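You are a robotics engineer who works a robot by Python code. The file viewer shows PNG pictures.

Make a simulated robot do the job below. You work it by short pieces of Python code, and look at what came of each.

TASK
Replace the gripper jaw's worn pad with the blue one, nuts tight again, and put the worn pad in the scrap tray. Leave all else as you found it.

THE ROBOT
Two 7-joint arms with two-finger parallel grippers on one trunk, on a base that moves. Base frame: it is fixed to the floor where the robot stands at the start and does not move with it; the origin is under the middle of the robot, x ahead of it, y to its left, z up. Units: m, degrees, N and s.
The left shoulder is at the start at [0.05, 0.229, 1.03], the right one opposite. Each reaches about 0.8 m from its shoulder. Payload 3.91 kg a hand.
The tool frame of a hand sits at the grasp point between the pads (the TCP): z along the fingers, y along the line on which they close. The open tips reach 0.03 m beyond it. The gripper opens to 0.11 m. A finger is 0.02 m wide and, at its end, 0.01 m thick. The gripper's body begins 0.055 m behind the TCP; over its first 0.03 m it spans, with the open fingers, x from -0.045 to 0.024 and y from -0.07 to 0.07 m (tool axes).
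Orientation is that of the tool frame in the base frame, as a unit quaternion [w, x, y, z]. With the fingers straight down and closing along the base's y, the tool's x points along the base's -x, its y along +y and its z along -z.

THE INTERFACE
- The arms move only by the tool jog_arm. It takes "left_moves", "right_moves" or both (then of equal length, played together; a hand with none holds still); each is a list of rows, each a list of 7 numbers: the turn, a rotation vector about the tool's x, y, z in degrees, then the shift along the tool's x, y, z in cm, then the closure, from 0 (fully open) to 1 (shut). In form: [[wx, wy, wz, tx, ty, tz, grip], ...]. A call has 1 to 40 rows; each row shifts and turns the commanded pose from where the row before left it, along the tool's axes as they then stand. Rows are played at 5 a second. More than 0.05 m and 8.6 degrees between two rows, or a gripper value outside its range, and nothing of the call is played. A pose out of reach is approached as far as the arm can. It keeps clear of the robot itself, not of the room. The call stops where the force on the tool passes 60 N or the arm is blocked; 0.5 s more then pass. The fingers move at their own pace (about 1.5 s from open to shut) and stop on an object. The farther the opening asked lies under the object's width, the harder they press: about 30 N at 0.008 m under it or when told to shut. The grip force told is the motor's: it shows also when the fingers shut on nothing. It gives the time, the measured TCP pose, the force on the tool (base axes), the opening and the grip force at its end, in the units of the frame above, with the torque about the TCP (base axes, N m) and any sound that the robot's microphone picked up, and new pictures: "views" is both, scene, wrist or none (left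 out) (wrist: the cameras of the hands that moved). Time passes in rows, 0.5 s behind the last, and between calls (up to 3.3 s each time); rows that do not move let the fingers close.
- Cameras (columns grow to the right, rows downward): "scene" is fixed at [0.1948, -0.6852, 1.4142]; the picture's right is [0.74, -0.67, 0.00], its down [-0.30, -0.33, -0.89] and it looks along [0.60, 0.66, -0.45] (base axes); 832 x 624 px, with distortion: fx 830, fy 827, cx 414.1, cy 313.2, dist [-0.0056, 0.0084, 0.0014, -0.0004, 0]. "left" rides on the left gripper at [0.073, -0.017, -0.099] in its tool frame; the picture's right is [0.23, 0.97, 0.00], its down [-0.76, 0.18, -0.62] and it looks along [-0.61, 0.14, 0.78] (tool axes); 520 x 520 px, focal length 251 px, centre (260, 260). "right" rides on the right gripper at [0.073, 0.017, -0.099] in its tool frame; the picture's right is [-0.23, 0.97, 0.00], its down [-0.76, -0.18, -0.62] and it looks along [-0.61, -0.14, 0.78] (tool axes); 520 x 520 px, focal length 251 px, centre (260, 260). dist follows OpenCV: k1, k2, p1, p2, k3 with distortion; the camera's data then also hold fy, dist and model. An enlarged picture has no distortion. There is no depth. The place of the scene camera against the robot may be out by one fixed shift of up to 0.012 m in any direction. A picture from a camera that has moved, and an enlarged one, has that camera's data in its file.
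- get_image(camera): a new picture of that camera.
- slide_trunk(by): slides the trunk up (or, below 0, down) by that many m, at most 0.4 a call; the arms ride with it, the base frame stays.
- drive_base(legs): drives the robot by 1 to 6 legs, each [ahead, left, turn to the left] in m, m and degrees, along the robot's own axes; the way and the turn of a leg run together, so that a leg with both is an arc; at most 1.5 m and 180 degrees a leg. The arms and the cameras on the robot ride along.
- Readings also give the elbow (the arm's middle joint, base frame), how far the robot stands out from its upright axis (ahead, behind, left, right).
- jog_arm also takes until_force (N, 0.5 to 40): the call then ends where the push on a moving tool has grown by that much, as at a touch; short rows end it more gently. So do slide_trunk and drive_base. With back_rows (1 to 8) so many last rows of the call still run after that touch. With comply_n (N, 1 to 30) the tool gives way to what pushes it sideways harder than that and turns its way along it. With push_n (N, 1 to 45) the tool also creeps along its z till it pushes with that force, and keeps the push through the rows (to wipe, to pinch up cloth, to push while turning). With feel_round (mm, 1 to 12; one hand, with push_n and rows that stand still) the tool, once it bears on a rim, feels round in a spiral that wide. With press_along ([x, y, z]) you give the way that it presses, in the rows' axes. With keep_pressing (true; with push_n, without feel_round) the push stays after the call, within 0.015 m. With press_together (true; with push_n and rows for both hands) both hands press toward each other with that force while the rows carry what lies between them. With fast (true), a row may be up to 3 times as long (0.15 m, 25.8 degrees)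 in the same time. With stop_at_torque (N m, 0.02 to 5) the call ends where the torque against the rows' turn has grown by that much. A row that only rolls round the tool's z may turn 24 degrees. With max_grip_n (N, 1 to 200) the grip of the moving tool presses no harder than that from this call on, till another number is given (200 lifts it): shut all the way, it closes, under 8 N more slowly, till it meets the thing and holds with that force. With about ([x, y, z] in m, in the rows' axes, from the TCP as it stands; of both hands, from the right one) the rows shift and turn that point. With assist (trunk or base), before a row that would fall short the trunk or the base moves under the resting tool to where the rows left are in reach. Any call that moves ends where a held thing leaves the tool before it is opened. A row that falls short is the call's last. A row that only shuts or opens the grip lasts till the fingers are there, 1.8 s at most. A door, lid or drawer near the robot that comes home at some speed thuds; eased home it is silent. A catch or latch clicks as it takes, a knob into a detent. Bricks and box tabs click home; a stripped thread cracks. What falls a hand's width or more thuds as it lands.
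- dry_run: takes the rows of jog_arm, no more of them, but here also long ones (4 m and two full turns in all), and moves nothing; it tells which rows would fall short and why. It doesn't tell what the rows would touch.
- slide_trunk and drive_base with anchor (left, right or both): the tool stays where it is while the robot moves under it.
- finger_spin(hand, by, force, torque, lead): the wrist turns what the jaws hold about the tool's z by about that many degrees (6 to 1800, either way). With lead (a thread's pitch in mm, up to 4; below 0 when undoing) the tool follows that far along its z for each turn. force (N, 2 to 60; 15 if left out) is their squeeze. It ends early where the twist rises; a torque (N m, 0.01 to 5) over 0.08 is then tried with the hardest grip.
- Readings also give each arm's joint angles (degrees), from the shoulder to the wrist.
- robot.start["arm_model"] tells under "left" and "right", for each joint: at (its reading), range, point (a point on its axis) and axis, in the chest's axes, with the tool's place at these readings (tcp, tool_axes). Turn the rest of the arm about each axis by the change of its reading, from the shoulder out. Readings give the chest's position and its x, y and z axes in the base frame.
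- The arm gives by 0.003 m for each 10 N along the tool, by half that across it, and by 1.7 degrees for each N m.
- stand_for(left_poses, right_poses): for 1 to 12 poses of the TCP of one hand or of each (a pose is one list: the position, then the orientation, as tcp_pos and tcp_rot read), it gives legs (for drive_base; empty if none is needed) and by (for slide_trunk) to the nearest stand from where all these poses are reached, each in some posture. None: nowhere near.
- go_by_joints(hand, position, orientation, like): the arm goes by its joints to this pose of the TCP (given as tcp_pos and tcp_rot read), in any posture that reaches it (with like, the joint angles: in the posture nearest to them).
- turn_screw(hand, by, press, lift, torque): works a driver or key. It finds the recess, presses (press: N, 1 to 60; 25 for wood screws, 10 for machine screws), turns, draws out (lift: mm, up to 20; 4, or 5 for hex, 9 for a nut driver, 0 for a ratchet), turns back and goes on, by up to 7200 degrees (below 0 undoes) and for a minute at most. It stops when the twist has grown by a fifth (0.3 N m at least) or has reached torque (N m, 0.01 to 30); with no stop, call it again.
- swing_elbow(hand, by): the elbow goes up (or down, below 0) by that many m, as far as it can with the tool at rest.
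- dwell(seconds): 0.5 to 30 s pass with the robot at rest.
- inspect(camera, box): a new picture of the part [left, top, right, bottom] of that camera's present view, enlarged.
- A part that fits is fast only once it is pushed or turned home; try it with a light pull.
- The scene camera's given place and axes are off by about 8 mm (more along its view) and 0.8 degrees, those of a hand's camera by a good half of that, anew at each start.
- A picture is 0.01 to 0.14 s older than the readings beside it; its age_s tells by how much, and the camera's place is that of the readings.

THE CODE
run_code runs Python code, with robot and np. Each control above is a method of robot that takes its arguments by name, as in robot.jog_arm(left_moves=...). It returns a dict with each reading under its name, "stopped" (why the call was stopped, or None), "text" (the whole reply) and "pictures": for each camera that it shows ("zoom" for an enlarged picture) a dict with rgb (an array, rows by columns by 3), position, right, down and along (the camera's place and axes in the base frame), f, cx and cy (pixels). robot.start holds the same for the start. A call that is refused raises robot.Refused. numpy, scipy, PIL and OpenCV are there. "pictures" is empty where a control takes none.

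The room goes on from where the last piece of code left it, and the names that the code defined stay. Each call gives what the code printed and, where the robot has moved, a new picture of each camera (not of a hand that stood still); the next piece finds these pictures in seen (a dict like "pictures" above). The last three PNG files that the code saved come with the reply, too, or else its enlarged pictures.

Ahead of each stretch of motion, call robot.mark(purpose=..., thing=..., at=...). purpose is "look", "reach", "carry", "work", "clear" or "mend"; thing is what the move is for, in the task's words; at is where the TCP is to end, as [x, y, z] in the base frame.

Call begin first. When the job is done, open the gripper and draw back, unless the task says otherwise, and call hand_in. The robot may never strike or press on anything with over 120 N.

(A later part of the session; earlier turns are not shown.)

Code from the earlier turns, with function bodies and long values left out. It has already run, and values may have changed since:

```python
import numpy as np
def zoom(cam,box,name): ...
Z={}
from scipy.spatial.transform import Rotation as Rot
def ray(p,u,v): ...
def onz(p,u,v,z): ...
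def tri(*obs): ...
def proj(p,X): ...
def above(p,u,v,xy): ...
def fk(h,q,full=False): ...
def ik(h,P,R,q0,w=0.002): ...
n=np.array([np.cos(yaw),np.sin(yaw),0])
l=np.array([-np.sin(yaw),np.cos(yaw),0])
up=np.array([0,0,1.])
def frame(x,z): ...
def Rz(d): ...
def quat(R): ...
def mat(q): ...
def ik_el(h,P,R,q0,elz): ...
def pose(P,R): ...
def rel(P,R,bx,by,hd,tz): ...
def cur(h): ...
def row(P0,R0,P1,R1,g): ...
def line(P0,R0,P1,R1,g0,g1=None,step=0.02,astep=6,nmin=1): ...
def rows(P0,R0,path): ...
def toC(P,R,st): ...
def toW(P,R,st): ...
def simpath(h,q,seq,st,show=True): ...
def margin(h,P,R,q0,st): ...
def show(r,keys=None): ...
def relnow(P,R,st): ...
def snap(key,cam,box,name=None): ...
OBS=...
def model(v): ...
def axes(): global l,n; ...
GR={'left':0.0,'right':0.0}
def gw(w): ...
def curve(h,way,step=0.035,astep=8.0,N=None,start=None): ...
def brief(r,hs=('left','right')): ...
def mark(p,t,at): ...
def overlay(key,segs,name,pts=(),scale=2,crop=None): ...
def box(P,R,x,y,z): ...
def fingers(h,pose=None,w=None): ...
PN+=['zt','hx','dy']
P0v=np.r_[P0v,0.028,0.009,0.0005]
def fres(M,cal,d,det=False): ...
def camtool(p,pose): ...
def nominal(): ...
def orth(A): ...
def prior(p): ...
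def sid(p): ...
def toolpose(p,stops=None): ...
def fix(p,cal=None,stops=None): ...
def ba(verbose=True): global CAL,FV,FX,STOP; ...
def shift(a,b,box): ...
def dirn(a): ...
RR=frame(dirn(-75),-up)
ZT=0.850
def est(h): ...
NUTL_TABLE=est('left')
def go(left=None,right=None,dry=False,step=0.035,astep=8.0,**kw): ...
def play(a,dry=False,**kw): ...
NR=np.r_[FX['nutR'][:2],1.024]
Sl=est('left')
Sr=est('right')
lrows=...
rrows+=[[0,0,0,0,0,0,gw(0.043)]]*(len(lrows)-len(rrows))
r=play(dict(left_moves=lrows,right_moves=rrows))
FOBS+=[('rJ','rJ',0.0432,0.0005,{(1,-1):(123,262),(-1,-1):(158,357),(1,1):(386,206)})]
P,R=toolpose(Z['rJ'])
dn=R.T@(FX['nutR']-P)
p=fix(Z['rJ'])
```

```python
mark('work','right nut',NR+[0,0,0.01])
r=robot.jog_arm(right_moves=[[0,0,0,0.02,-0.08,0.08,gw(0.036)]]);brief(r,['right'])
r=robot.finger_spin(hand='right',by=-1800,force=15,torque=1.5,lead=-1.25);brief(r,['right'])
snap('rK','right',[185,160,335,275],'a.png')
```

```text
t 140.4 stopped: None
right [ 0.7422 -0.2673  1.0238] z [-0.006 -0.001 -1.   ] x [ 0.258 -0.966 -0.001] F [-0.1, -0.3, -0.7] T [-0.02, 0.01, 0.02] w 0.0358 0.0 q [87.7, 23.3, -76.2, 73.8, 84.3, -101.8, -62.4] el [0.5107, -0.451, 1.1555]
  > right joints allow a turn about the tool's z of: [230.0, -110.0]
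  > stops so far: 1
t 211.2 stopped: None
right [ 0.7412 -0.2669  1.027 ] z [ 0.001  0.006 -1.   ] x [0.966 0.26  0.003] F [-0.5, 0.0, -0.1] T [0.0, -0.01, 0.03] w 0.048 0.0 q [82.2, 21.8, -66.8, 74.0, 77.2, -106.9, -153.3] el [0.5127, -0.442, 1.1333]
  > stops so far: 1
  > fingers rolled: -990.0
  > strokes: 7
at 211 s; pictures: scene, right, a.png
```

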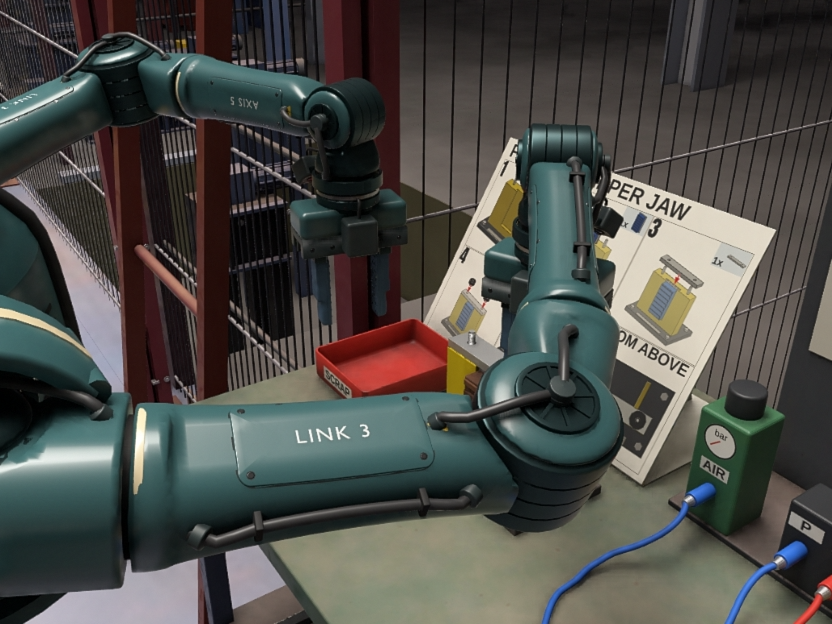

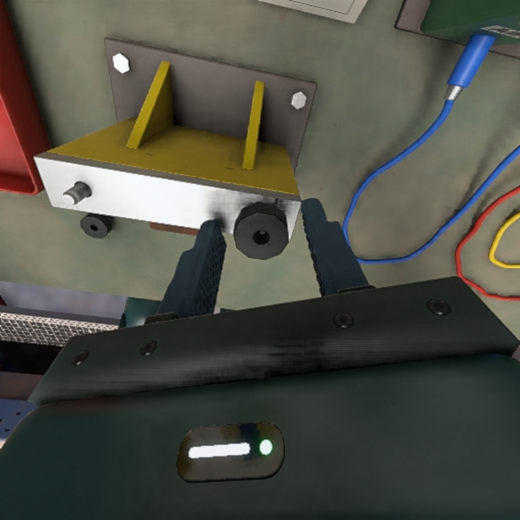

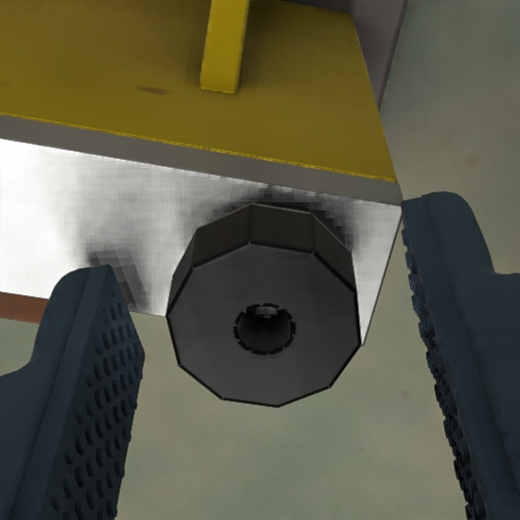

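```python
snap('rK2','right',[25,30,325,260],'b.png')
snap('rK3','right',[40,160,120,240],'c.png')
r=robot.finger_spin(hand='right',by=-1800,force=15,lead=-1.25);brief(r,['right'])
snap('rL','right',[185,160,335,275],'a.png')
```

```text
t 253.7 stopped: it has come off its thread and is still held
right [ 0.7421 -0.2667  1.0342] z [-0.005  0.005 -1.   ] x [ 0.966  0.26  -0.003] F [0.4, -0.7, -0.3] T [0.01, 0.0, -0.02] w 0.0312 13.7 q [86.3, 22.5, -71.9, 73.4, 82.1, -104.9, -152.9] el [0.5124, -0.45, 1.148]
  > stops so far: 1
  > fingers rolled: -540.0
  > strokes: 4
  > stopped: it has come off its thread and is still held
at 254 s; pictures: scene, right, b.png, c.png, a.png
```

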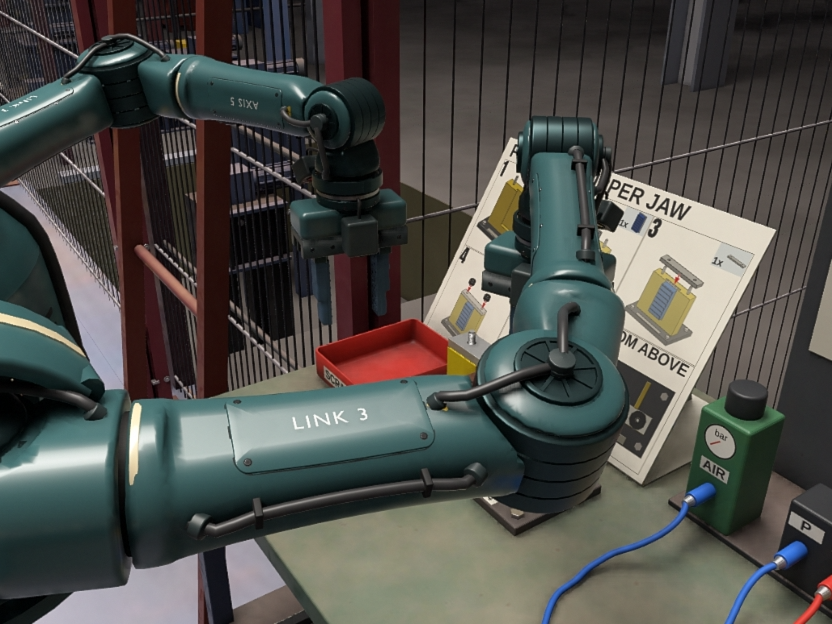

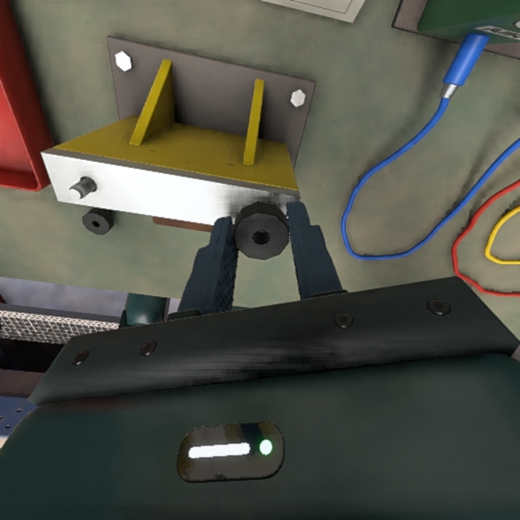

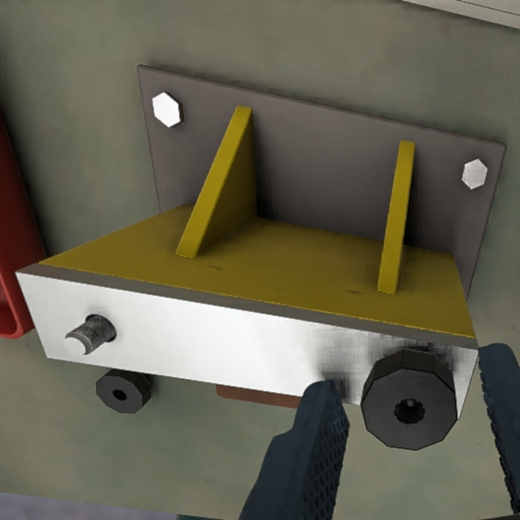

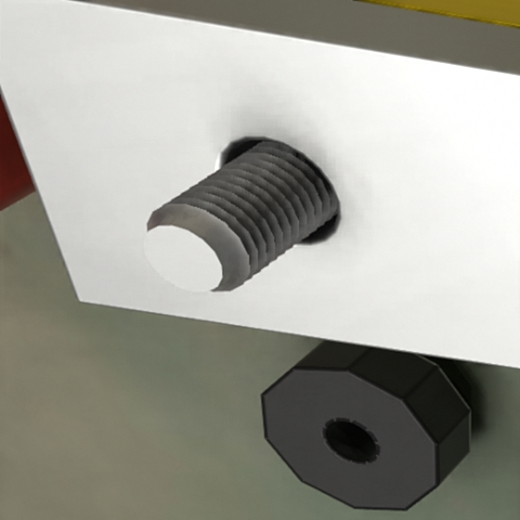

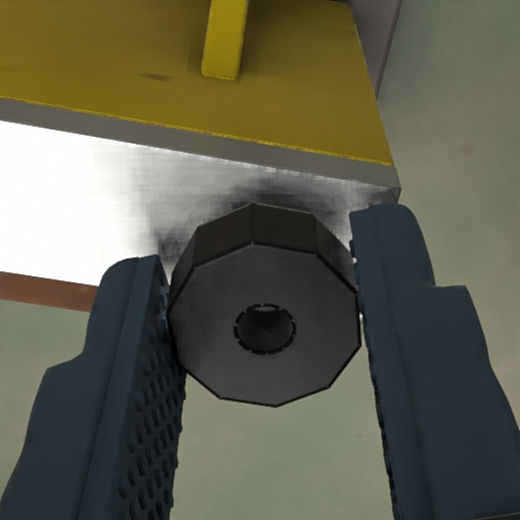

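```python
OBS['rK2']=dict(barBL=(17,272),barFL=(48,358),barBR=(479,349),topBL=(38,263),topBR=(474,337),boltBL=(166,109),boltBR=(474,173))
OBS['rK']=dict(barBR=(402,206),topBR=(396,181))
OBS['rL']=dict(topBR=(392,164))
FOBS+=[('rK','rK',0.048,0.0005,{(1,-1):(110,265),(-1,-1):(145,358),(1,1):(402,201)}),('rL','rL',0.0312,0.001,{(1,-1):(157,255),(1,1):(350,212)})]
ba(False);print(FX['nutL'],FX['nutR'])
OFFR=toolpose(Z['rL']);print('offR',OFFR[0],OFFR[1][:,2])
GR['right']=1.0
PUTR=np.array([0.605,-0.30,ZT+0.0337]);RPR=frame(dirn(-50),-up)
P,R=OFFR
C0=np.array([FV['x'],FV['y'],FV['z']]);RB=frame(l,-up);BG=C0+[0,0,0.0285+0.0018]
rw=[(P+[0,0,0.022],frame(R[:,0],-up),1.0),(np.array([0.665,-0.29,1.04]),frame(dirn(-20),-up),1.0),(PUTR+[0.002,0,0.06],RPR,1.0),(PUTR+[0,0,0.004],RPR,1.0)]
Pl,Rl=est('left')
lw=[(Pl+[0.01,-0.01,0.01],frame(dirn(72),-up),gw(0.05)),(np.array([0.735,-0.14,1.06]),frame(dirn(78),-up),gw(0.05)),(BG+[0,0,0.035],RB,gw(0.048))]
mark('carry','right nut',PUTR)
Sr=est('right');Sl=est('left')
rr=curve('right',rw,start=Sr);N=len(rr)
lr=[[0,0,0,0,0,0,gw(0.05)]]*4+curve('left',lw[1:],N=N-4,start=Sl)
r=play(dict(left_moves=lr,right_moves=rr))
if r:
    snap('lM','left',[170,90,390,310],'a.png')
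    snap('rM','right',[185,160,335,275],'b.png')
```

```text
[ 0.7565 -0.1616  1.0097] [ 0.7416 -0.2668  1.0097]
offR [ 0.7416 -0.2669  1.0339] [-0.0043  0.0044 -1.    ]
t 256.6 stopped: None
left [ 0.7494 -0.2147  1.0444] z [ 0.001 -0.004 -1.   ] x [ 0.138  0.99  -0.004] F [-0.5, 0.3, 0.1] T [-0.02, -0.01, -0.03] w 0.0485 0.1 q [100.0, -10.3, -96.1, 41.7, -77.6, 91.9, 140.9] el [0.5774, 0.033, 1.2208]
right [ 0.6071 -0.3002  0.8853] z [-0.001 -0.002 -1.   ] x [ 0.645 -0.764  0.001] F [0.3, -0.8, 0.1] T [0.01, 0.04, -0.02] w 0.0306 29.3 q [72.6, 45.0, -86.0, 109.9, 75.5, -86.4, -72.4] el [0.429, -0.5423, 1.0981]
  > left joints allow a turn about the tool's z of: [310.0, -30.0]
  > right joints allow a turn about the tool's z of: [260.0, -100.0]
  > stops so far: 1
at 257 s; pictures: scene, right, left, a.png, b.png
```

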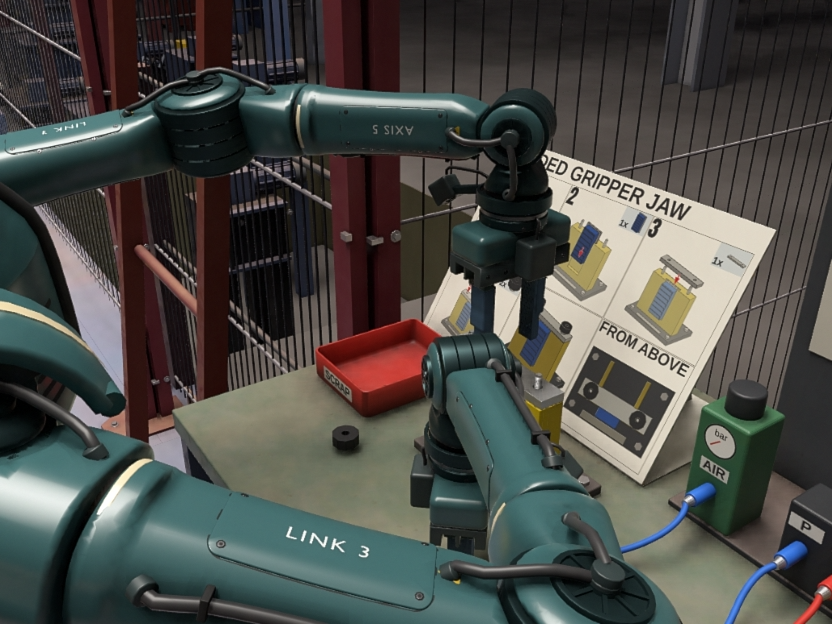

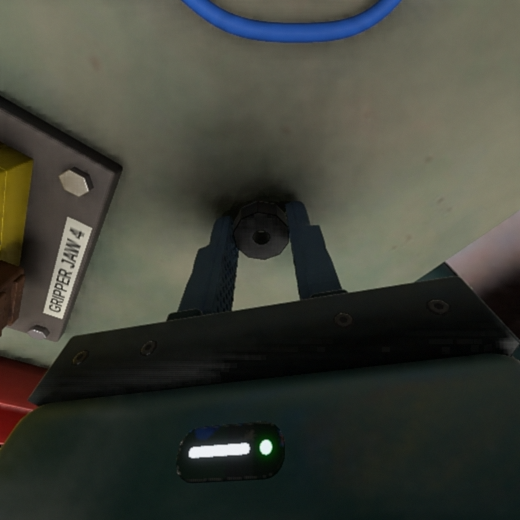

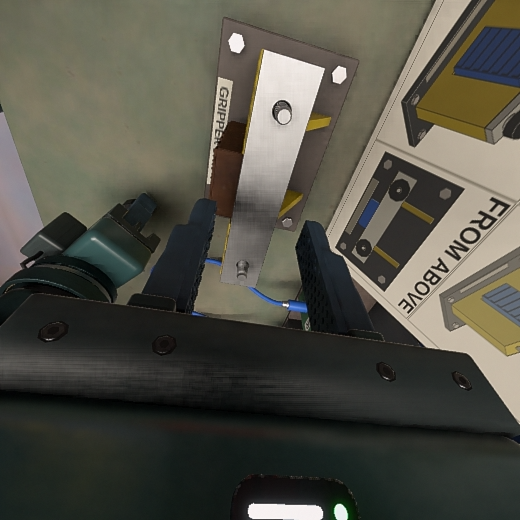

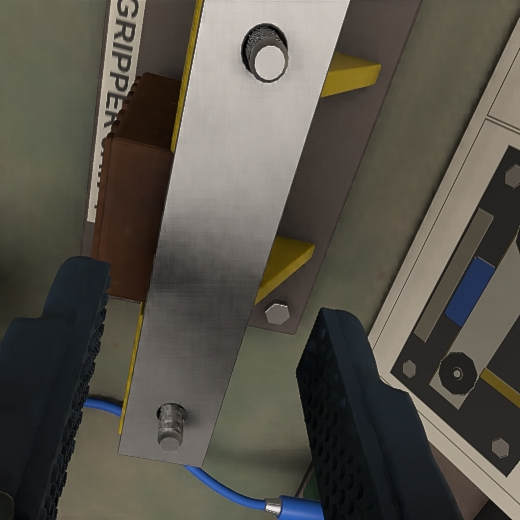

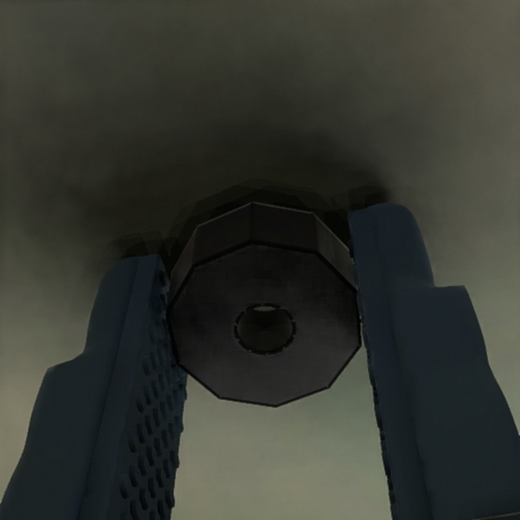

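```python
r=robot.jog_arm(right_moves=[[0,0,0,0,0,0.1,1.0]]*7,until_force=2.5);brief(r,['right'])
NUTR_TABLE=est('right');print(NUTR_TABLE[0])
snap('lM2','left',[205,30,355,180],'a.png')
PN+=['sh'];P0v=np.r_[P0v,0.024]
model0=model
def model(v):
    M=model0(v);d=dict(zip(PN,v))
    for s in 'LR': M['stud'+s]=np.r_[M['nut'+s][:2],d['z']+d['sh']]
    return M
```

```text
t 258.5 stopped: stopped in row 7 (right hand): the force on the tool changed by as much as was asked; the commanded pose now lies on the row's line, as far along as the tool got
right [ 0.6052 -0.2996  0.8829] z [-0.001 -0.002 -1.   ] x [ 0.645 -0.764  0.001] F [0.3, 0.7, 0.5] T [-0.01, 0.03, 0.0] w 0.0306 28.9 q [72.2, 45.0, -86.1, 110.0, 75.2, -86.2, -72.3] el [0.4297, -0.5411, 1.0992]
  > right joints allow a turn about the tool's z of: [260.0, -100.0]
  > stops so far: 1
  > stopped in row 7 (right hand): the force on the tool changed by as much as was asked; the commanded pose now lies on the row's line, as far along as the tool got
[ 0.6053 -0.2997  0.8827]
at 259 s; pictures: scene, a.png
```

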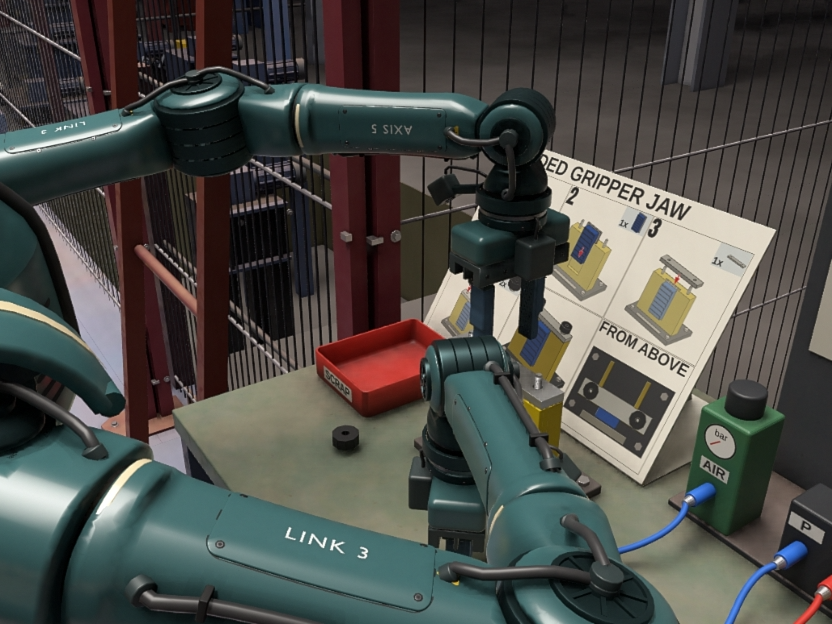

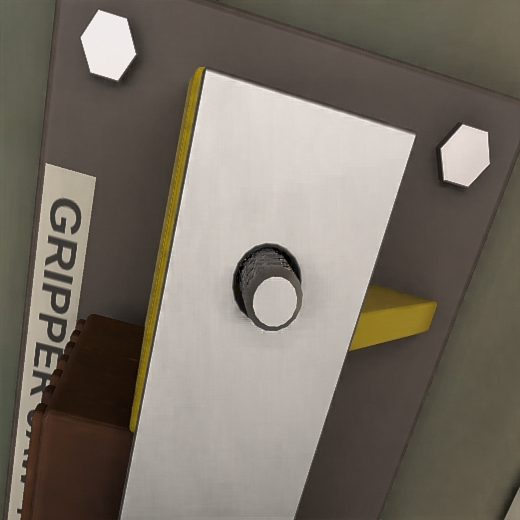

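```python
OBS['lM2']=dict(barFL=(205,69),barBL=(416,134),studL=(275,303),boltFL=(108,45),boltBL=(464,155),labFL=(46,164),labBL=(96,177))
OBS['lM']=dict(studL=(270,63),studR=(169,443),barFR=(119,454),barBR=(201,467),boltBR=(277,313))
OBS['rK3']=dict(studL=(183,258),barFL=(79,301))
FOBS+=[('lM','lM',0.0485,0.0007,{(1,-1):(108,263),(1,1):(324,308),(-1,1):(296,374)})]
ba()
C0=np.array([FV['x'],FV['y'],FV['z']])
P,R=toolpose(Z['lM']);print('bar mid in tool',R.T@(C0-P),P,R[:,2],R[:,0],l)
p=fix(Z['lM2']);zb=FV['z']+FV['bar']
a,b_=onz(p,233,280,zb),onz(p,302,277,zb);print('hole dia',np.linalg.norm(a-b_),(a+b_)/2,FX['studL'])
a,b_=onz(p,248,300,FV['z']+FV['sh']-0.0015),onz(p,303,297,FV['z']+FV['sh']-0.0015);print('stud dia',np.linalg.norm(a-b_))
def loc(X): return np.array([(X-C0)@n,(X-C0)@l,X[2]-C0[2]])
def W(a,b,c): return C0+a*n+b*l+c*up
# worn pad corners
def tr(*o):
    X,e=tri(*[(fix(Z[k]),u,v) for k,u,v in o]);return loc(X),e
print('pad top front R',tr(('c3',343,514),('rB',189,195),('lB',141,260),('lC2',220,134)))
print('pad top front L',tr(('c3',181,392),('rB',99,181),('lB',271,286),('lC2',359,167)))
print('pad bottom front R',tr(('sF',478,374),('rB',245,398),('rA',291,390)))
```

```text
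cost 81.7 566
{'x': (0.7491, 0.0002), 'y': (-0.2142, 0.0002), 'z': (0.9802, 0.0004), 'yaw': (-0.1403, 0.0014), 'L': (0.1496, 0.0003), 'T': (0.0295, 0.0001), 'H': (0.1178, 0.0003), 'bar': (0.0104, 0.0002), 'sw': (0.0494, 0.0003), 'ns': (0.1062, 0.0003), 'nh': (0.0295, 0.0002), 'na': (0.0, 0.0001), 'bx': (-0.0361, 0.0002), 'by': (0.0762, 0.0002), 'bz': (0.0045, 0.0003), 'bx2': (0.0553, 0.0003), 'lx1': (-0.048, 0.0002), 'lx2': (-0.035, 0.0002), 'ly': (0.0503, 0.0002), 'zt': (0.0285, 0.0004), 'hx': (0.0099, 0.0001), 'dy': (0.0011, 0.0002), 'sh': (0.0247, 0.0004)} yaw -8.039464273554112
scene [  3.6928  -5.2066 -16.9488] [-0.4929 -0.0782 -0.2466]
left [-0.0979 -1.9645  3.4468] [-0.1833  0.3878  0.1281]
right [ 0.265   1.6078 -4.8527] [ 0.38   -0.4741  0.0574]
[('rA', 'botFR', array([-3.9,  1.2])), ('lA', 'barBL', array([ 0. , -3.6])), ('sC3', (1, -1), array([ 0.2, -3.6]))]
nutL [ 0.7565 -0.1616  1.0097] nutR [ 0.7417 -0.2668  1.0097] stop rms 0.00029566310047484664
bar mid in tool [ 0.0015 -0.0004  0.0642] [ 0.7492 -0.2155  1.0444] [ 0.001  -0.0046 -1.    ] [ 0.1385  0.9904 -0.0045] [0.1399 0.9902 0.    ]
hole dia 0.010215028559573644 [ 0.7565 -0.1609  0.9906] [ 0.7565 -0.1616  1.0048]
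stud dia 0.007537148537046708
pad top front R (array([-0.0315, -0.023 , -0.0056]), [0.0003, 0.0006, 0.0007, 0.0005])
pad top front L (array([-0.0313,  0.0229, -0.0056]), [0.0008, 0.0009, 0.0004, 0.0013])
pad bottom front R (array([-0.0299, -0.0232, -0.0945]), [0.0004, 0.0003, 0.0004])
at 259 s; pictures: none, as the robot has not moved
```

```python
RB=frame(l,-up);BG=C0+[0,0,0.0313]
RP=frame(up,n);PG=W(-0.0458,0,-0.040)
Sl=est('left');Sr=est('right')
GR['right']=gw(0.05)
halfp=Sr[1]@Rot.from_rotvec(Rot.from_matrix(Sr[1].T@RP).as_rotvec()*0.55).as_matrix()
rr=[[0,0,0,0,0,0,gw(0.05)]]*3+curve('right',[(Sr[0]+[0,0,0.035],Sr[1],gw(0.05)),(np.array([0.635,-0.24,0.945]),halfp,gw(0.06)),(PG-0.032*n,RP,gw(0.066))],start=Sr)
lr=curve('left',[(BG,RB,gw(0.043))],N=7,start=Sl)
for x in lr:x[6]=gw(0.043)
lr+=[[0,0,0,0,0,0,gw(0.043)]]*(len(rr)-len(lr))
mark('reach','keeper bar',BG)
r=play(dict(left_moves=lr,right_moves=rr))
if r:
    snap('lN','left',[170,90,390,310],'a.png')
    snap('rN','right',[130,60,390,320],'b.png')
    snap('sN','scene',[440,310,570,420],'c.png')
```

```text
t 262.9 stopped: None
left [ 0.7491 -0.215   1.0114] z [ 0.003 -0.003 -1.   ] x [ 0.14   0.99  -0.003] F [-0.2, 0.4, -0.1] T [-0.01, -0.03, 0.01] w 0.0434 0.1 q [96.9, -9.5, -97.5, 43.7, -79.0, 88.7, 141.8] el [0.5814, 0.0373, 1.2027]
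right [ 0.6709 -0.2037  0.9415] z [ 0.99  -0.142 -0.002] x [ 0.001 -0.002  1.   ] F [0.1, -0.9, -0.2] T [0.01, 0.0, -0.02] w 0.0656 0.1 q [76.8, 20.3, -124.1, 114.9, -22.3, -105.1, -61.1] el [0.508, -0.4393, 1.0911]
  > left joints allow a turn about the tool's z of: [310.0, -30.0]
  > right joints allow a turn about the tool's z of: [290.0, -140.0]
  > stops so far: 1
at 263 s; pictures: scene, right, left, a.png, b.png, c.png
```

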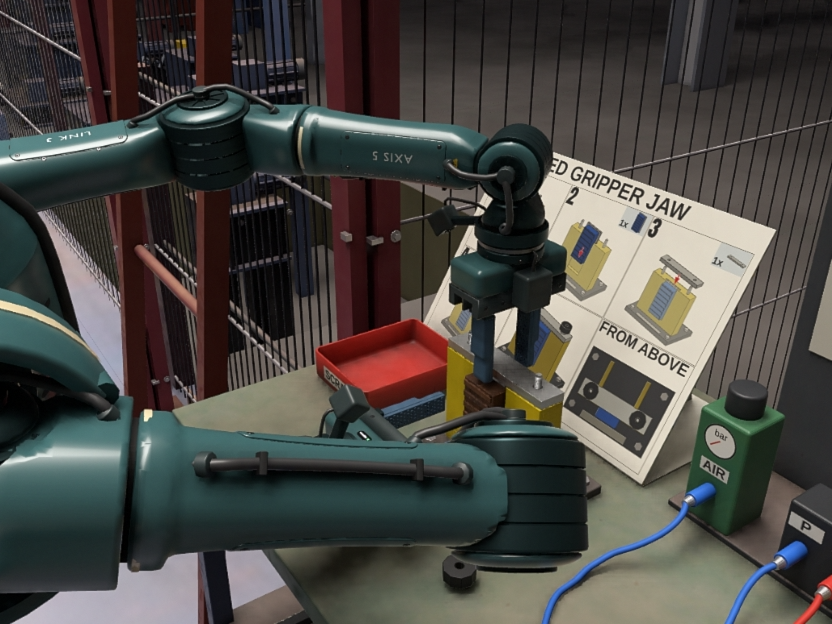

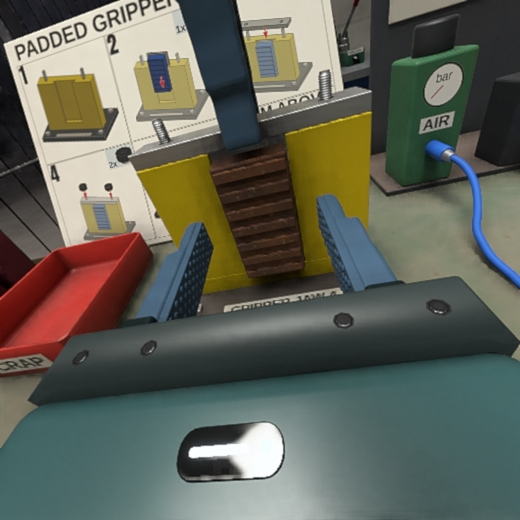

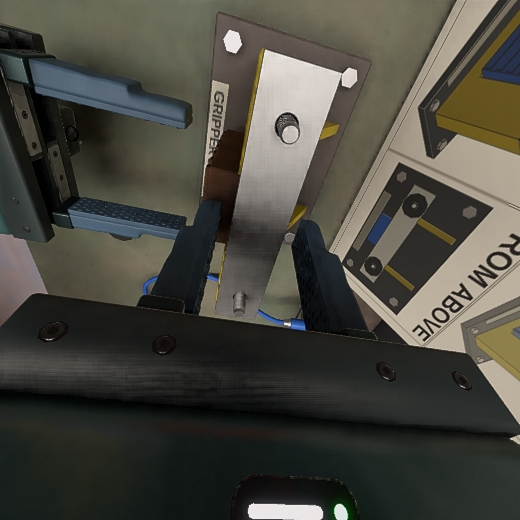

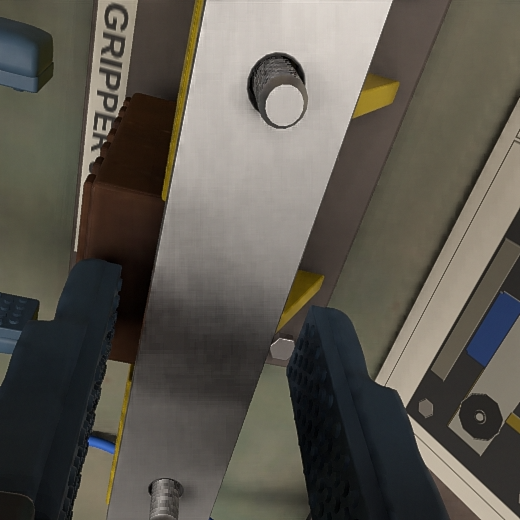

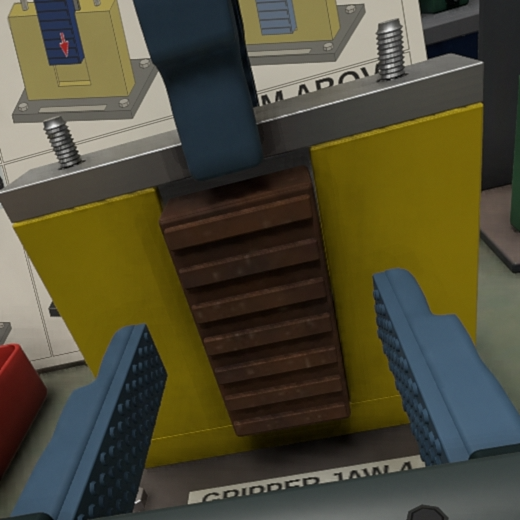

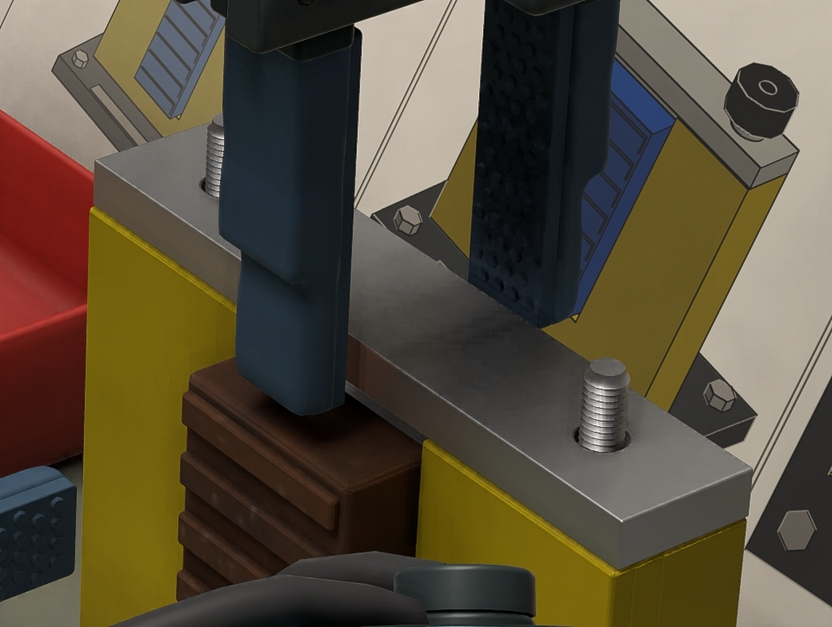

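```python
mark('reach','keeper bar',BG)
r=robot.jog_arm(left_moves=[[0,0,0,0,0,0,1.0]]);brief(r,['left']);GR['left']=1.0
snap('lO','left',[170,90,390,310]);snap('lO2','left',[250,90,330,170]);snap('lO3','left',[200,245,280,325]);snap('sO','scene',[440,310,570,420])
BAR_SEAT=toolpose(Z['lO']);print(BAR_SEAT[0])
if 0.025<r['left_grip_width']<0.032:
    mark('carry','keeper bar',BG+[0,0,0.04])
    P,R=BAR_SEAT
    r=play(dict(left_moves=rows(P,R,[(P+[0,0,z],R,1.0) for z in(0.003,0.008,0.015,0.023,0.031,0.036)])),until_force=12)
    snap('lP','left',[170,90,390,310],'a.png');snap('rP','right',[110,20,390,300],'b.png');snap('sP','scene',[440,300,570,420],'c.png')
```

```text
t 263.7 stopped: None
left [ 0.749  -0.2152  1.0115] z [-0.001  0.002 -1.   ] x [0.138 0.99  0.001] F [-0.5, -0.5, -0.2] T [0.07, 0.04, -0.01] w 0.0294 29.9 q [96.9, -9.9, -97.6, 42.9, -78.9, 89.2, 141.4] el [0.5798, 0.0346, 1.2043]
  > left joints allow a turn about the tool's z of: [310.0, -30.0]
  > stops so far: 1
[ 0.7487 -0.2159  1.0118]
t 265.7 stopped: None
left [ 0.7499 -0.2146  1.0472] z [-0.001  0.002 -1.   ] x [0.137 0.991 0.001] F [-0.3, 0.5, -3.2] T [-0.01, 0.03, 0.02] w 0.0293 29.6 q [100.2, -10.4, -95.9, 41.3, -77.5, 92.5, 140.6] el [0.5773, 0.0309, 1.2222]
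  > left joints allow a turn about the tool's z of: [310.0, -30.0]
  > stops so far: 1
at 266 s; pictures: scene, right, left, a.png, b.png, c.png
```

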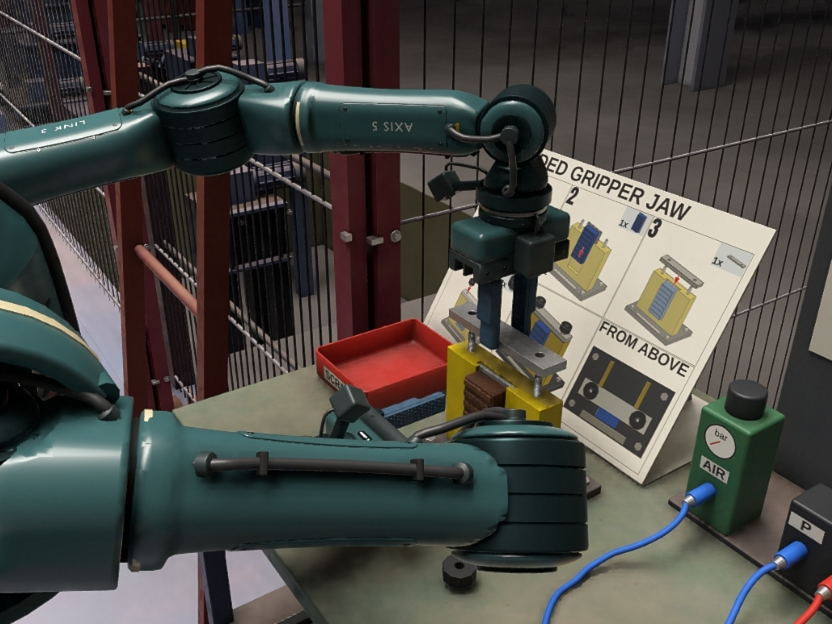

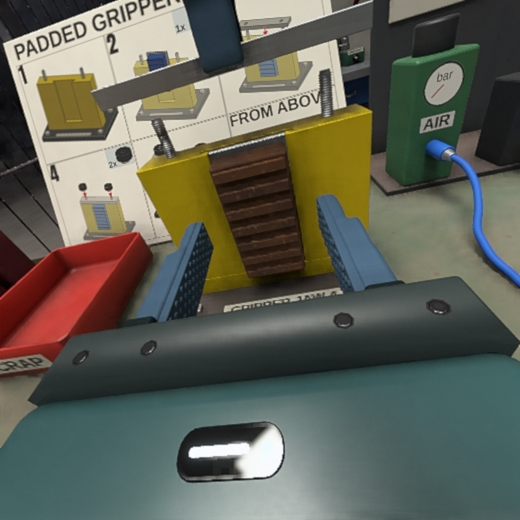

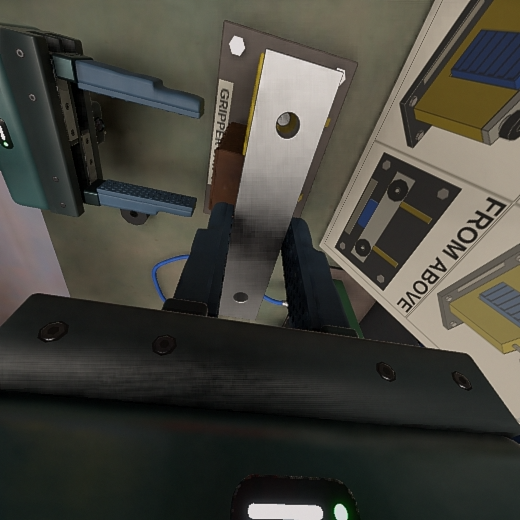

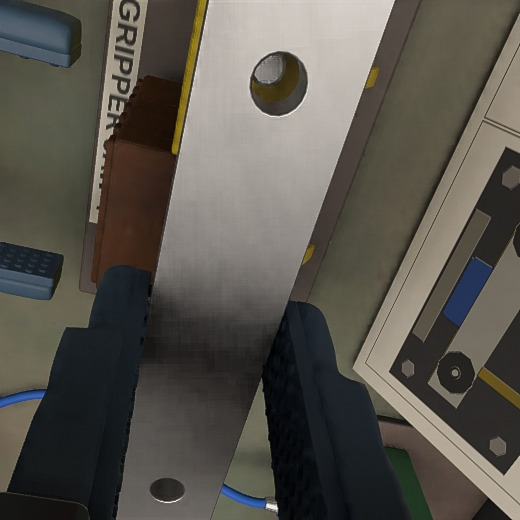

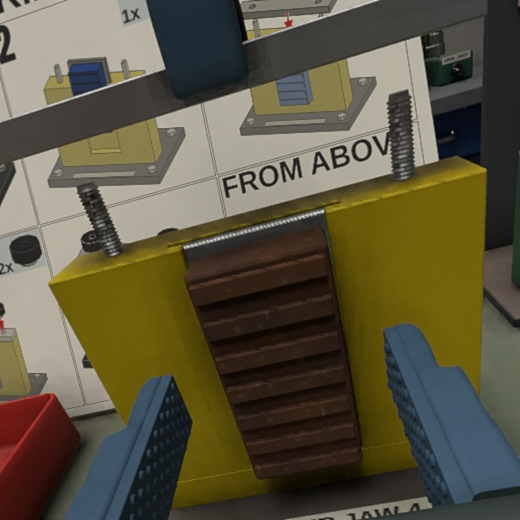

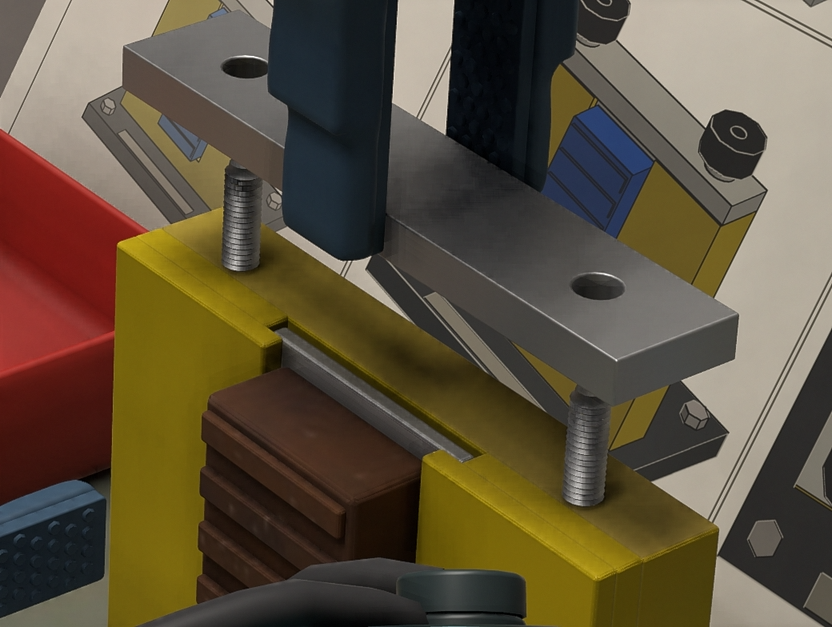

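```python
print(shift('lO','lP',(235,130,330,200)) )
snap('sQ','scene',[465,345,530,395],'a.png')
snap('rQ','right',[195,110,305,200],'b.png')
snap('lQ','left',[100,50,260,260],'c.png')
```

```text
(array([0., 0.]), 0.9664837121963501)
at 266 s; pictures: a.png, b.png, c.png
```

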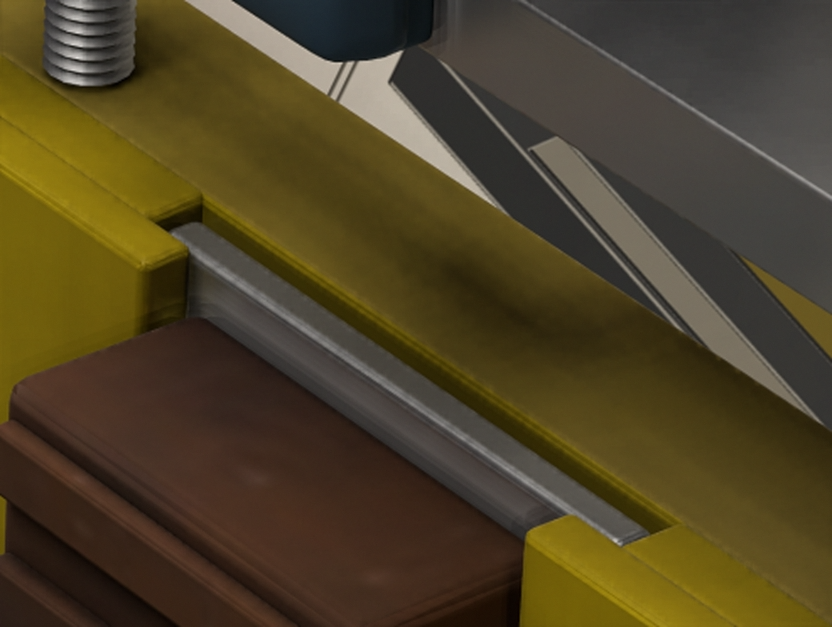

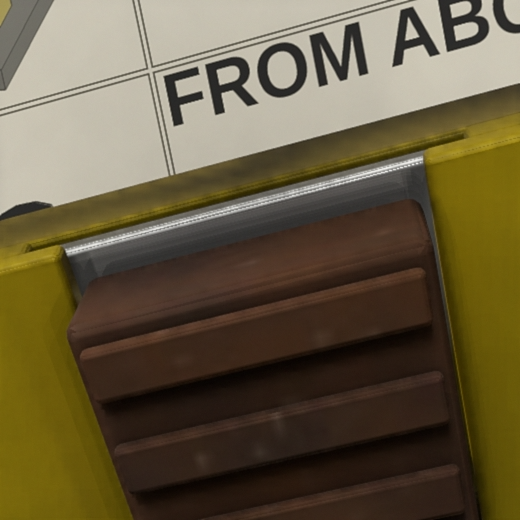

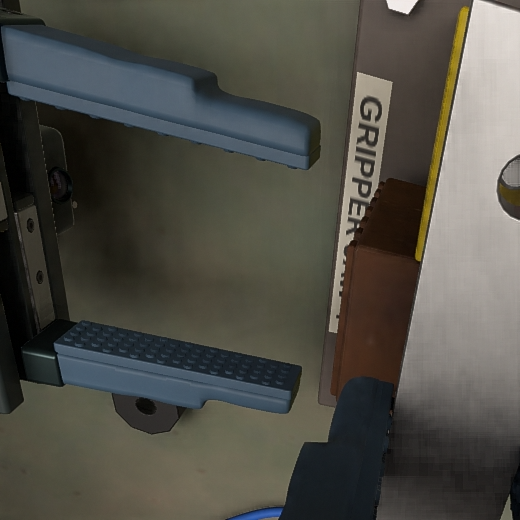

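```python
OBS['rP']=dict(topFL=(50,285),topFR=(487,169),topBR=(459,157),SL=(184,246),SR=(326,208))
OBS['rN']=dict(barFL=(0,192),barFR=(483,62),topFL=(15,226),SL=(155,189),SR=(311,148),labBL=(189,492))
OBS['rN'].pop('barFL')
OBS['sP']=dict(topFL=(118,245),topFR=(597,580),topBR=(718,528),SL=(264,346),SR=(424,458))
OBS['lQ']=dict(labFL=(357,72),labBL=(392,80),SL=(417,260))
FOBS+=[('rN','rN',0.0656,0.0005,{(1,-1):(145,325),(-1,-1):(167,373),(1,1):(374,277)}),('lQ','rN',0.0656,0.0005,{(1,-1):(308,168),(1,1):(293,392),(-1,1):(301,366)})]
ba();C0=np.array([FV['x'],FV['y'],FV['z']])
p=fix(Z['sQ'])
for nm,uv in dict(lipFrontL=(141,269),lipBackL=(187,249),slotFrontL=(157,221),slotBackL=(201,199),slotBackR=(678,523),slotFrontR=(625,547),lipBackR=(572,514),lipFrontR=(528,532)).items(): print(nm,loc(onz(p,*uv,C0[2]))*1000)
for dz in(0.001,0.002):
  for nm,uv in dict(plFL=(168,233),plBL=(196,221),plBR=(650,532),plFR=(620,545)).items(): print(dz,nm,loc(onz(p,*uv,C0[2]-dz))*1000)
P,R=toolpose(Z['rN']);print(loc(P),R[:,2],R[:,0],n)
```

```text
cost 97.0 634
{'x': (0.749, 0.0002), 'y': (-0.2141, 0.0002), 'z': (0.9801, 0.0003), 'yaw': (-0.1404, 0.0014), 'L': (0.1496, 0.0003), 'T': (0.0295, 0.0001), 'H': (0.1177, 0.0003), 'bar': (0.0105, 0.0001), 'sw': (0.0495, 0.0003), 'ns': (0.1062, 0.0003), 'nh': (0.0295, 0.0002), 'na': (0.0001, 0.0001), 'bx': (-0.036, 0.0002), 'by': (0.0762, 0.0002), 'bz': (0.0045, 0.0003), 'bx2': (0.0553, 0.0003), 'lx1': (-0.048, 0.0002), 'lx2': (-0.035, 0.0002), 'ly': (0.0503, 0.0002), 'zt': (0.0288, 0.0004), 'hx': (0.0098, 0.0001), 'dy': (0.0012, 0.0002), 'sh': (0.0247, 0.0003)} yaw -8.04332018301003
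scene [  3.9504  -5.4422 -16.7242] [-0.5064 -0.0946 -0.24  ]
left [-0.0889 -2.1112  3.5117] [-0.1956  0.3825  0.128 ]
right [ 0.2874  1.4844 -4.8266] [ 0.3643 -0.4788  0.0506]
[('rA', 'botFR', array([-3.9,  1.1])), ('lA', 'barBL', array([ 0. , -3.6])), ('rJ', (-1, -1), array([-0.3, -3.8]))]
nutL [ 0.7565 -0.1615  1.0097] nutR [ 0.7417 -0.2667  1.0097] stop rms 0.00030571730697634257
lipFrontL [-15.8233  24.7882   0.    ]
lipBackL [-10.6159  25.2281   0.    ]
slotFrontL [-9.8858 30.2615  0.    ]
slotBackL [-4.5518 31.0795  0.    ]
slotBackR [ -4.2388 -30.4514   0.    ]
slotFrontR [-10.0912 -30.8395   0.    ]
lipBackR [-10.4474 -24.6919   0.    ]
lipFrontR [-15.1123 -24.8113   0.    ]
0.001 plFL [-9.2627 29.4949 -1.    ]
0.001 plBL [-6.0773 29.7488 -1.    ]
0.001 plBR [ -5.9061 -29.0571  -1.    ]
0.001 plFR [ -9.1646 -29.2109  -1.    ]
0.002 plFL [-8.196  30.8046 -2.    ]
0.002 plBL [-5.0034 31.0591 -2.    ]
0.002 plBR [ -4.8318 -27.8783  -2.    ]
0.002 plFR [ -8.0976 -28.0324  -2.    ]
[-0.077  -0.0009 -0.0381] [ 0.9898 -0.1427 -0.0017] [ 0.0014 -0.0028  1.    ] [ 0.9902 -0.1399  0.    ]
at 266 s; pictures: none, as the robot has not moved
```

```python
RP=frame(up,n);PG=W(-0.0465,0,-0.040)
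PARK=np.array([0.55,0.085,1.10]);RPARK=frame(dirn(45),-up)
Sl=est('left');Sr=est('right')
lr=curve('left',[(np.array([0.72,-0.14,1.075]),frame(dirn(74),-up),1.0),(PARK,RPARK,1.0)],start=Sl,step=0.03)
rr=curve('right',[(PG,RP,gw(0.062))],N=6,start=Sr)
for x in rr:x[6]=gw(0.062)
rr+=[[0,0,0,0,0,0,gw(0.062)]]*(len(lr)-len(rr))
mark('reach','worn pad',PG)
r=play(dict(left_moves=lr,right_moves=rr))
if r:
    snap('rR','right',[110,20,390,300],'a.png');snap('sR','scene',[420,320,580,450],'b.png')
```

```text
t 268.9 stopped: None
left [0.5502 0.0864 1.099 ] z [-0.001  0.002 -1.   ] x [0.708 0.706 0.001] F [0.0, 1.2, -2.6] T [-0.02, -0.01, -0.03] w 0.0293 29.8 q [109.8, 58.4, -84.7, 130.7, -67.4, 99.8, 126.7] el [0.4899, 0.3742, 1.2323]
right [ 0.7019 -0.2072  0.9396] z [ 0.99  -0.138  0.004] x [-0.004  0.003  1.   ] F [1.4, -0.4, 0.0] T [0.01, 0.0, 0.01] w 0.0616 0.1 q [75.4, 21.4, -120.7, 109.4, -23.4, -98.7, -62.3] el [0.5034, -0.4417, 1.0843]
  > left joints allow a turn about the tool's z of: [300.0, -50.0]
  > right joints allow a turn about the tool's z of: [290.0, -140.0]
  > stops so far: 1
at 269 s; pictures: scene, right, left, a.png, b.png
```

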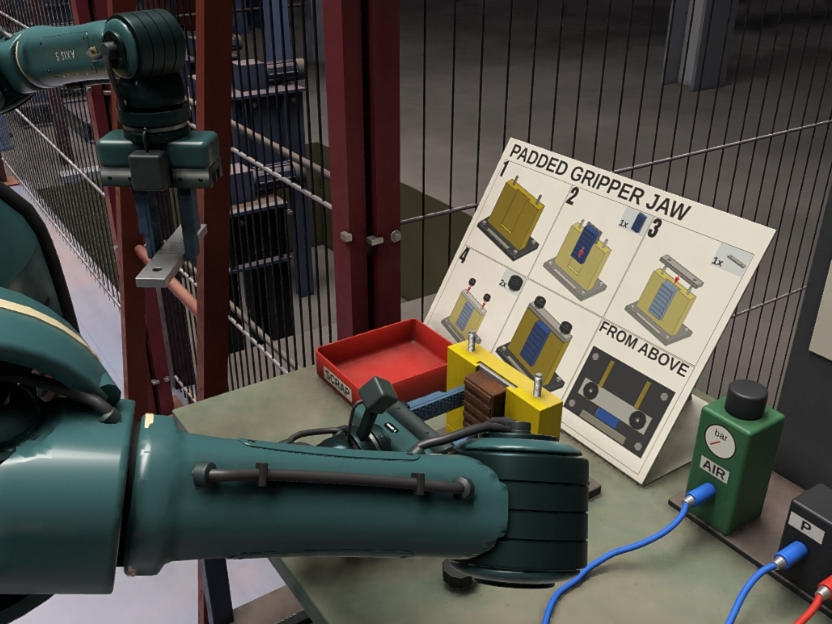

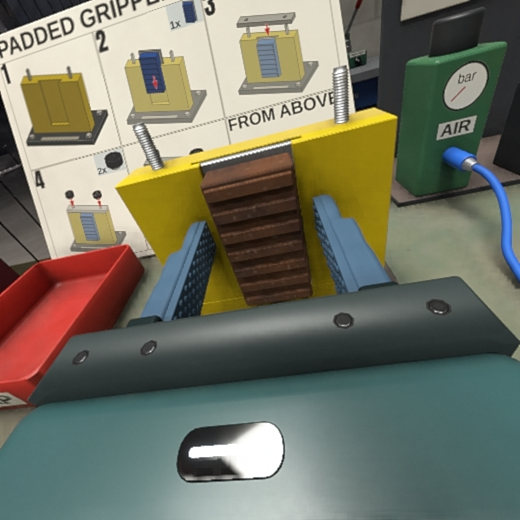

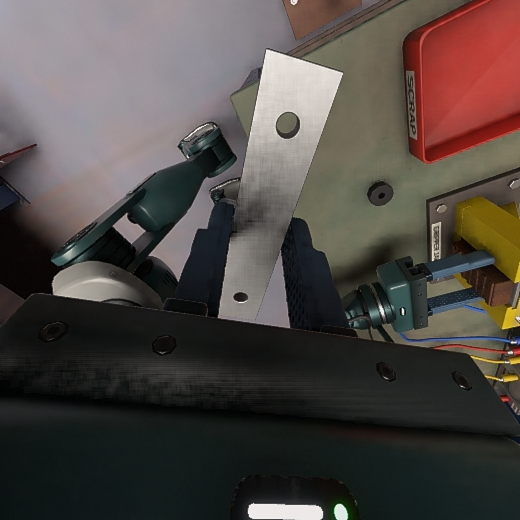

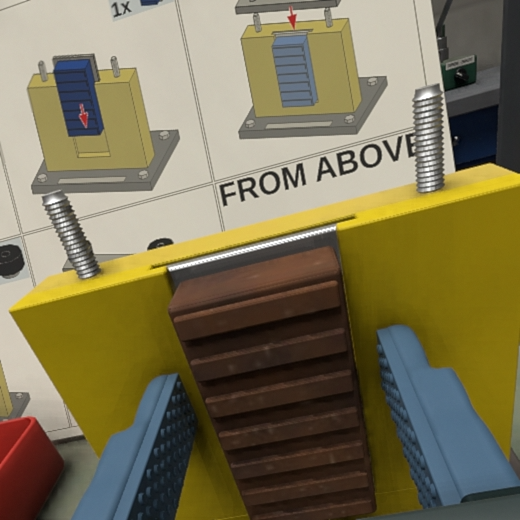

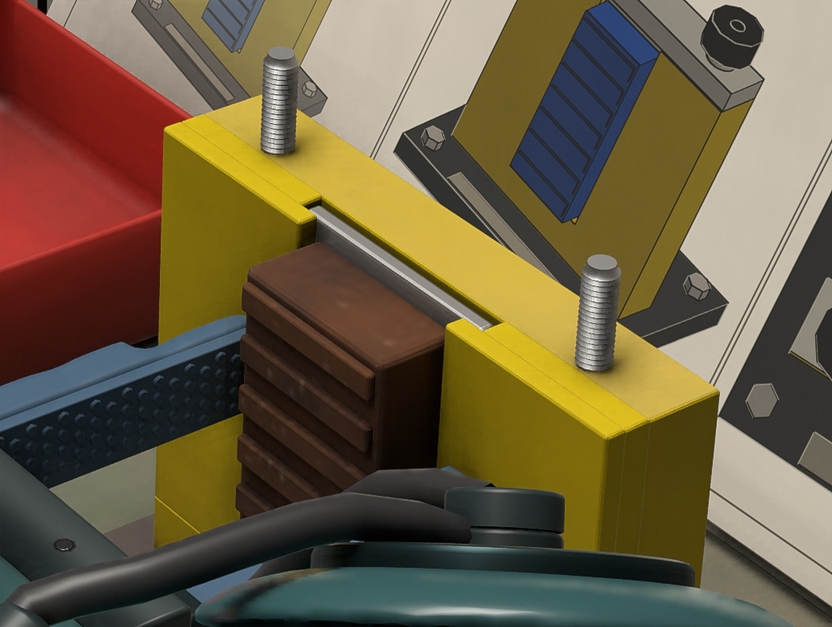

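```python
r=robot.jog_arm(right_moves=[[0,0,0,0,0,0,1.0]]);brief(r,['right']);GR['right']=1.0
snap('rS','right',[110,20,390,300],'a.png');snap('rS2','right',[185,120,315,250]);snap('sS','scene',[420,320,580,450]);snap('lS','left',[420,200,520,330])
PAD_SEAT=toolpose(Z['rS']);print(loc(PAD_SEAT[0]))
if 0.04<r['right_grip_width']<0.05:
    P,R=PAD_SEAT
    mark('work','worn pad',P+[0,0,0.112])
    r=play(dict(right_moves=rows(P,R,[(P+[0,0,z],R,1.0) for z in np.linspace(0,0.112,15)[1:]])),until_force=14)
    snap('rT','right',[110,60,390,340],'b.png');snap('sT','scene',[420,250,580,420],'c.png')
```

```text
t 269.9 stopped: None
right [ 0.702  -0.2071  0.9394] z [ 0.99  -0.141  0.004] x [-0.004  0.003  1.   ] F [-0.5, 0.2, 0.3] T [-0.05, -0.03, -0.01] w 0.0467 30.0 q [75.4, 21.4, -120.7, 109.3, -23.3, -98.7, -62.3] el [0.503, -0.4423, 1.0832]
  > right joints allow a turn about the tool's z of: [290.0, -140.0]
  > stops so far: 1
[-0.0468  0.0002 -0.041 ]
t 274.9 stopped: None
right [ 0.7007 -0.2081  1.0506] z [ 0.99  -0.138  0.002] x [-0.001  0.003  1.   ] F [-0.6, 0.0, -3.4] T [0.0, 0.07, 0.02] w 0.0467 29.6 q [86.2, 26.5, -110.9, 122.5, -12.7, -99.5, -73.0] el [0.5018, -0.4664, 1.1449]
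  > right joints allow a turn about the tool's z of: [310.0, -140.0]
  > stops so far: 1
at 275 s; pictures: scene, right, a.png, b.png, c.png
```

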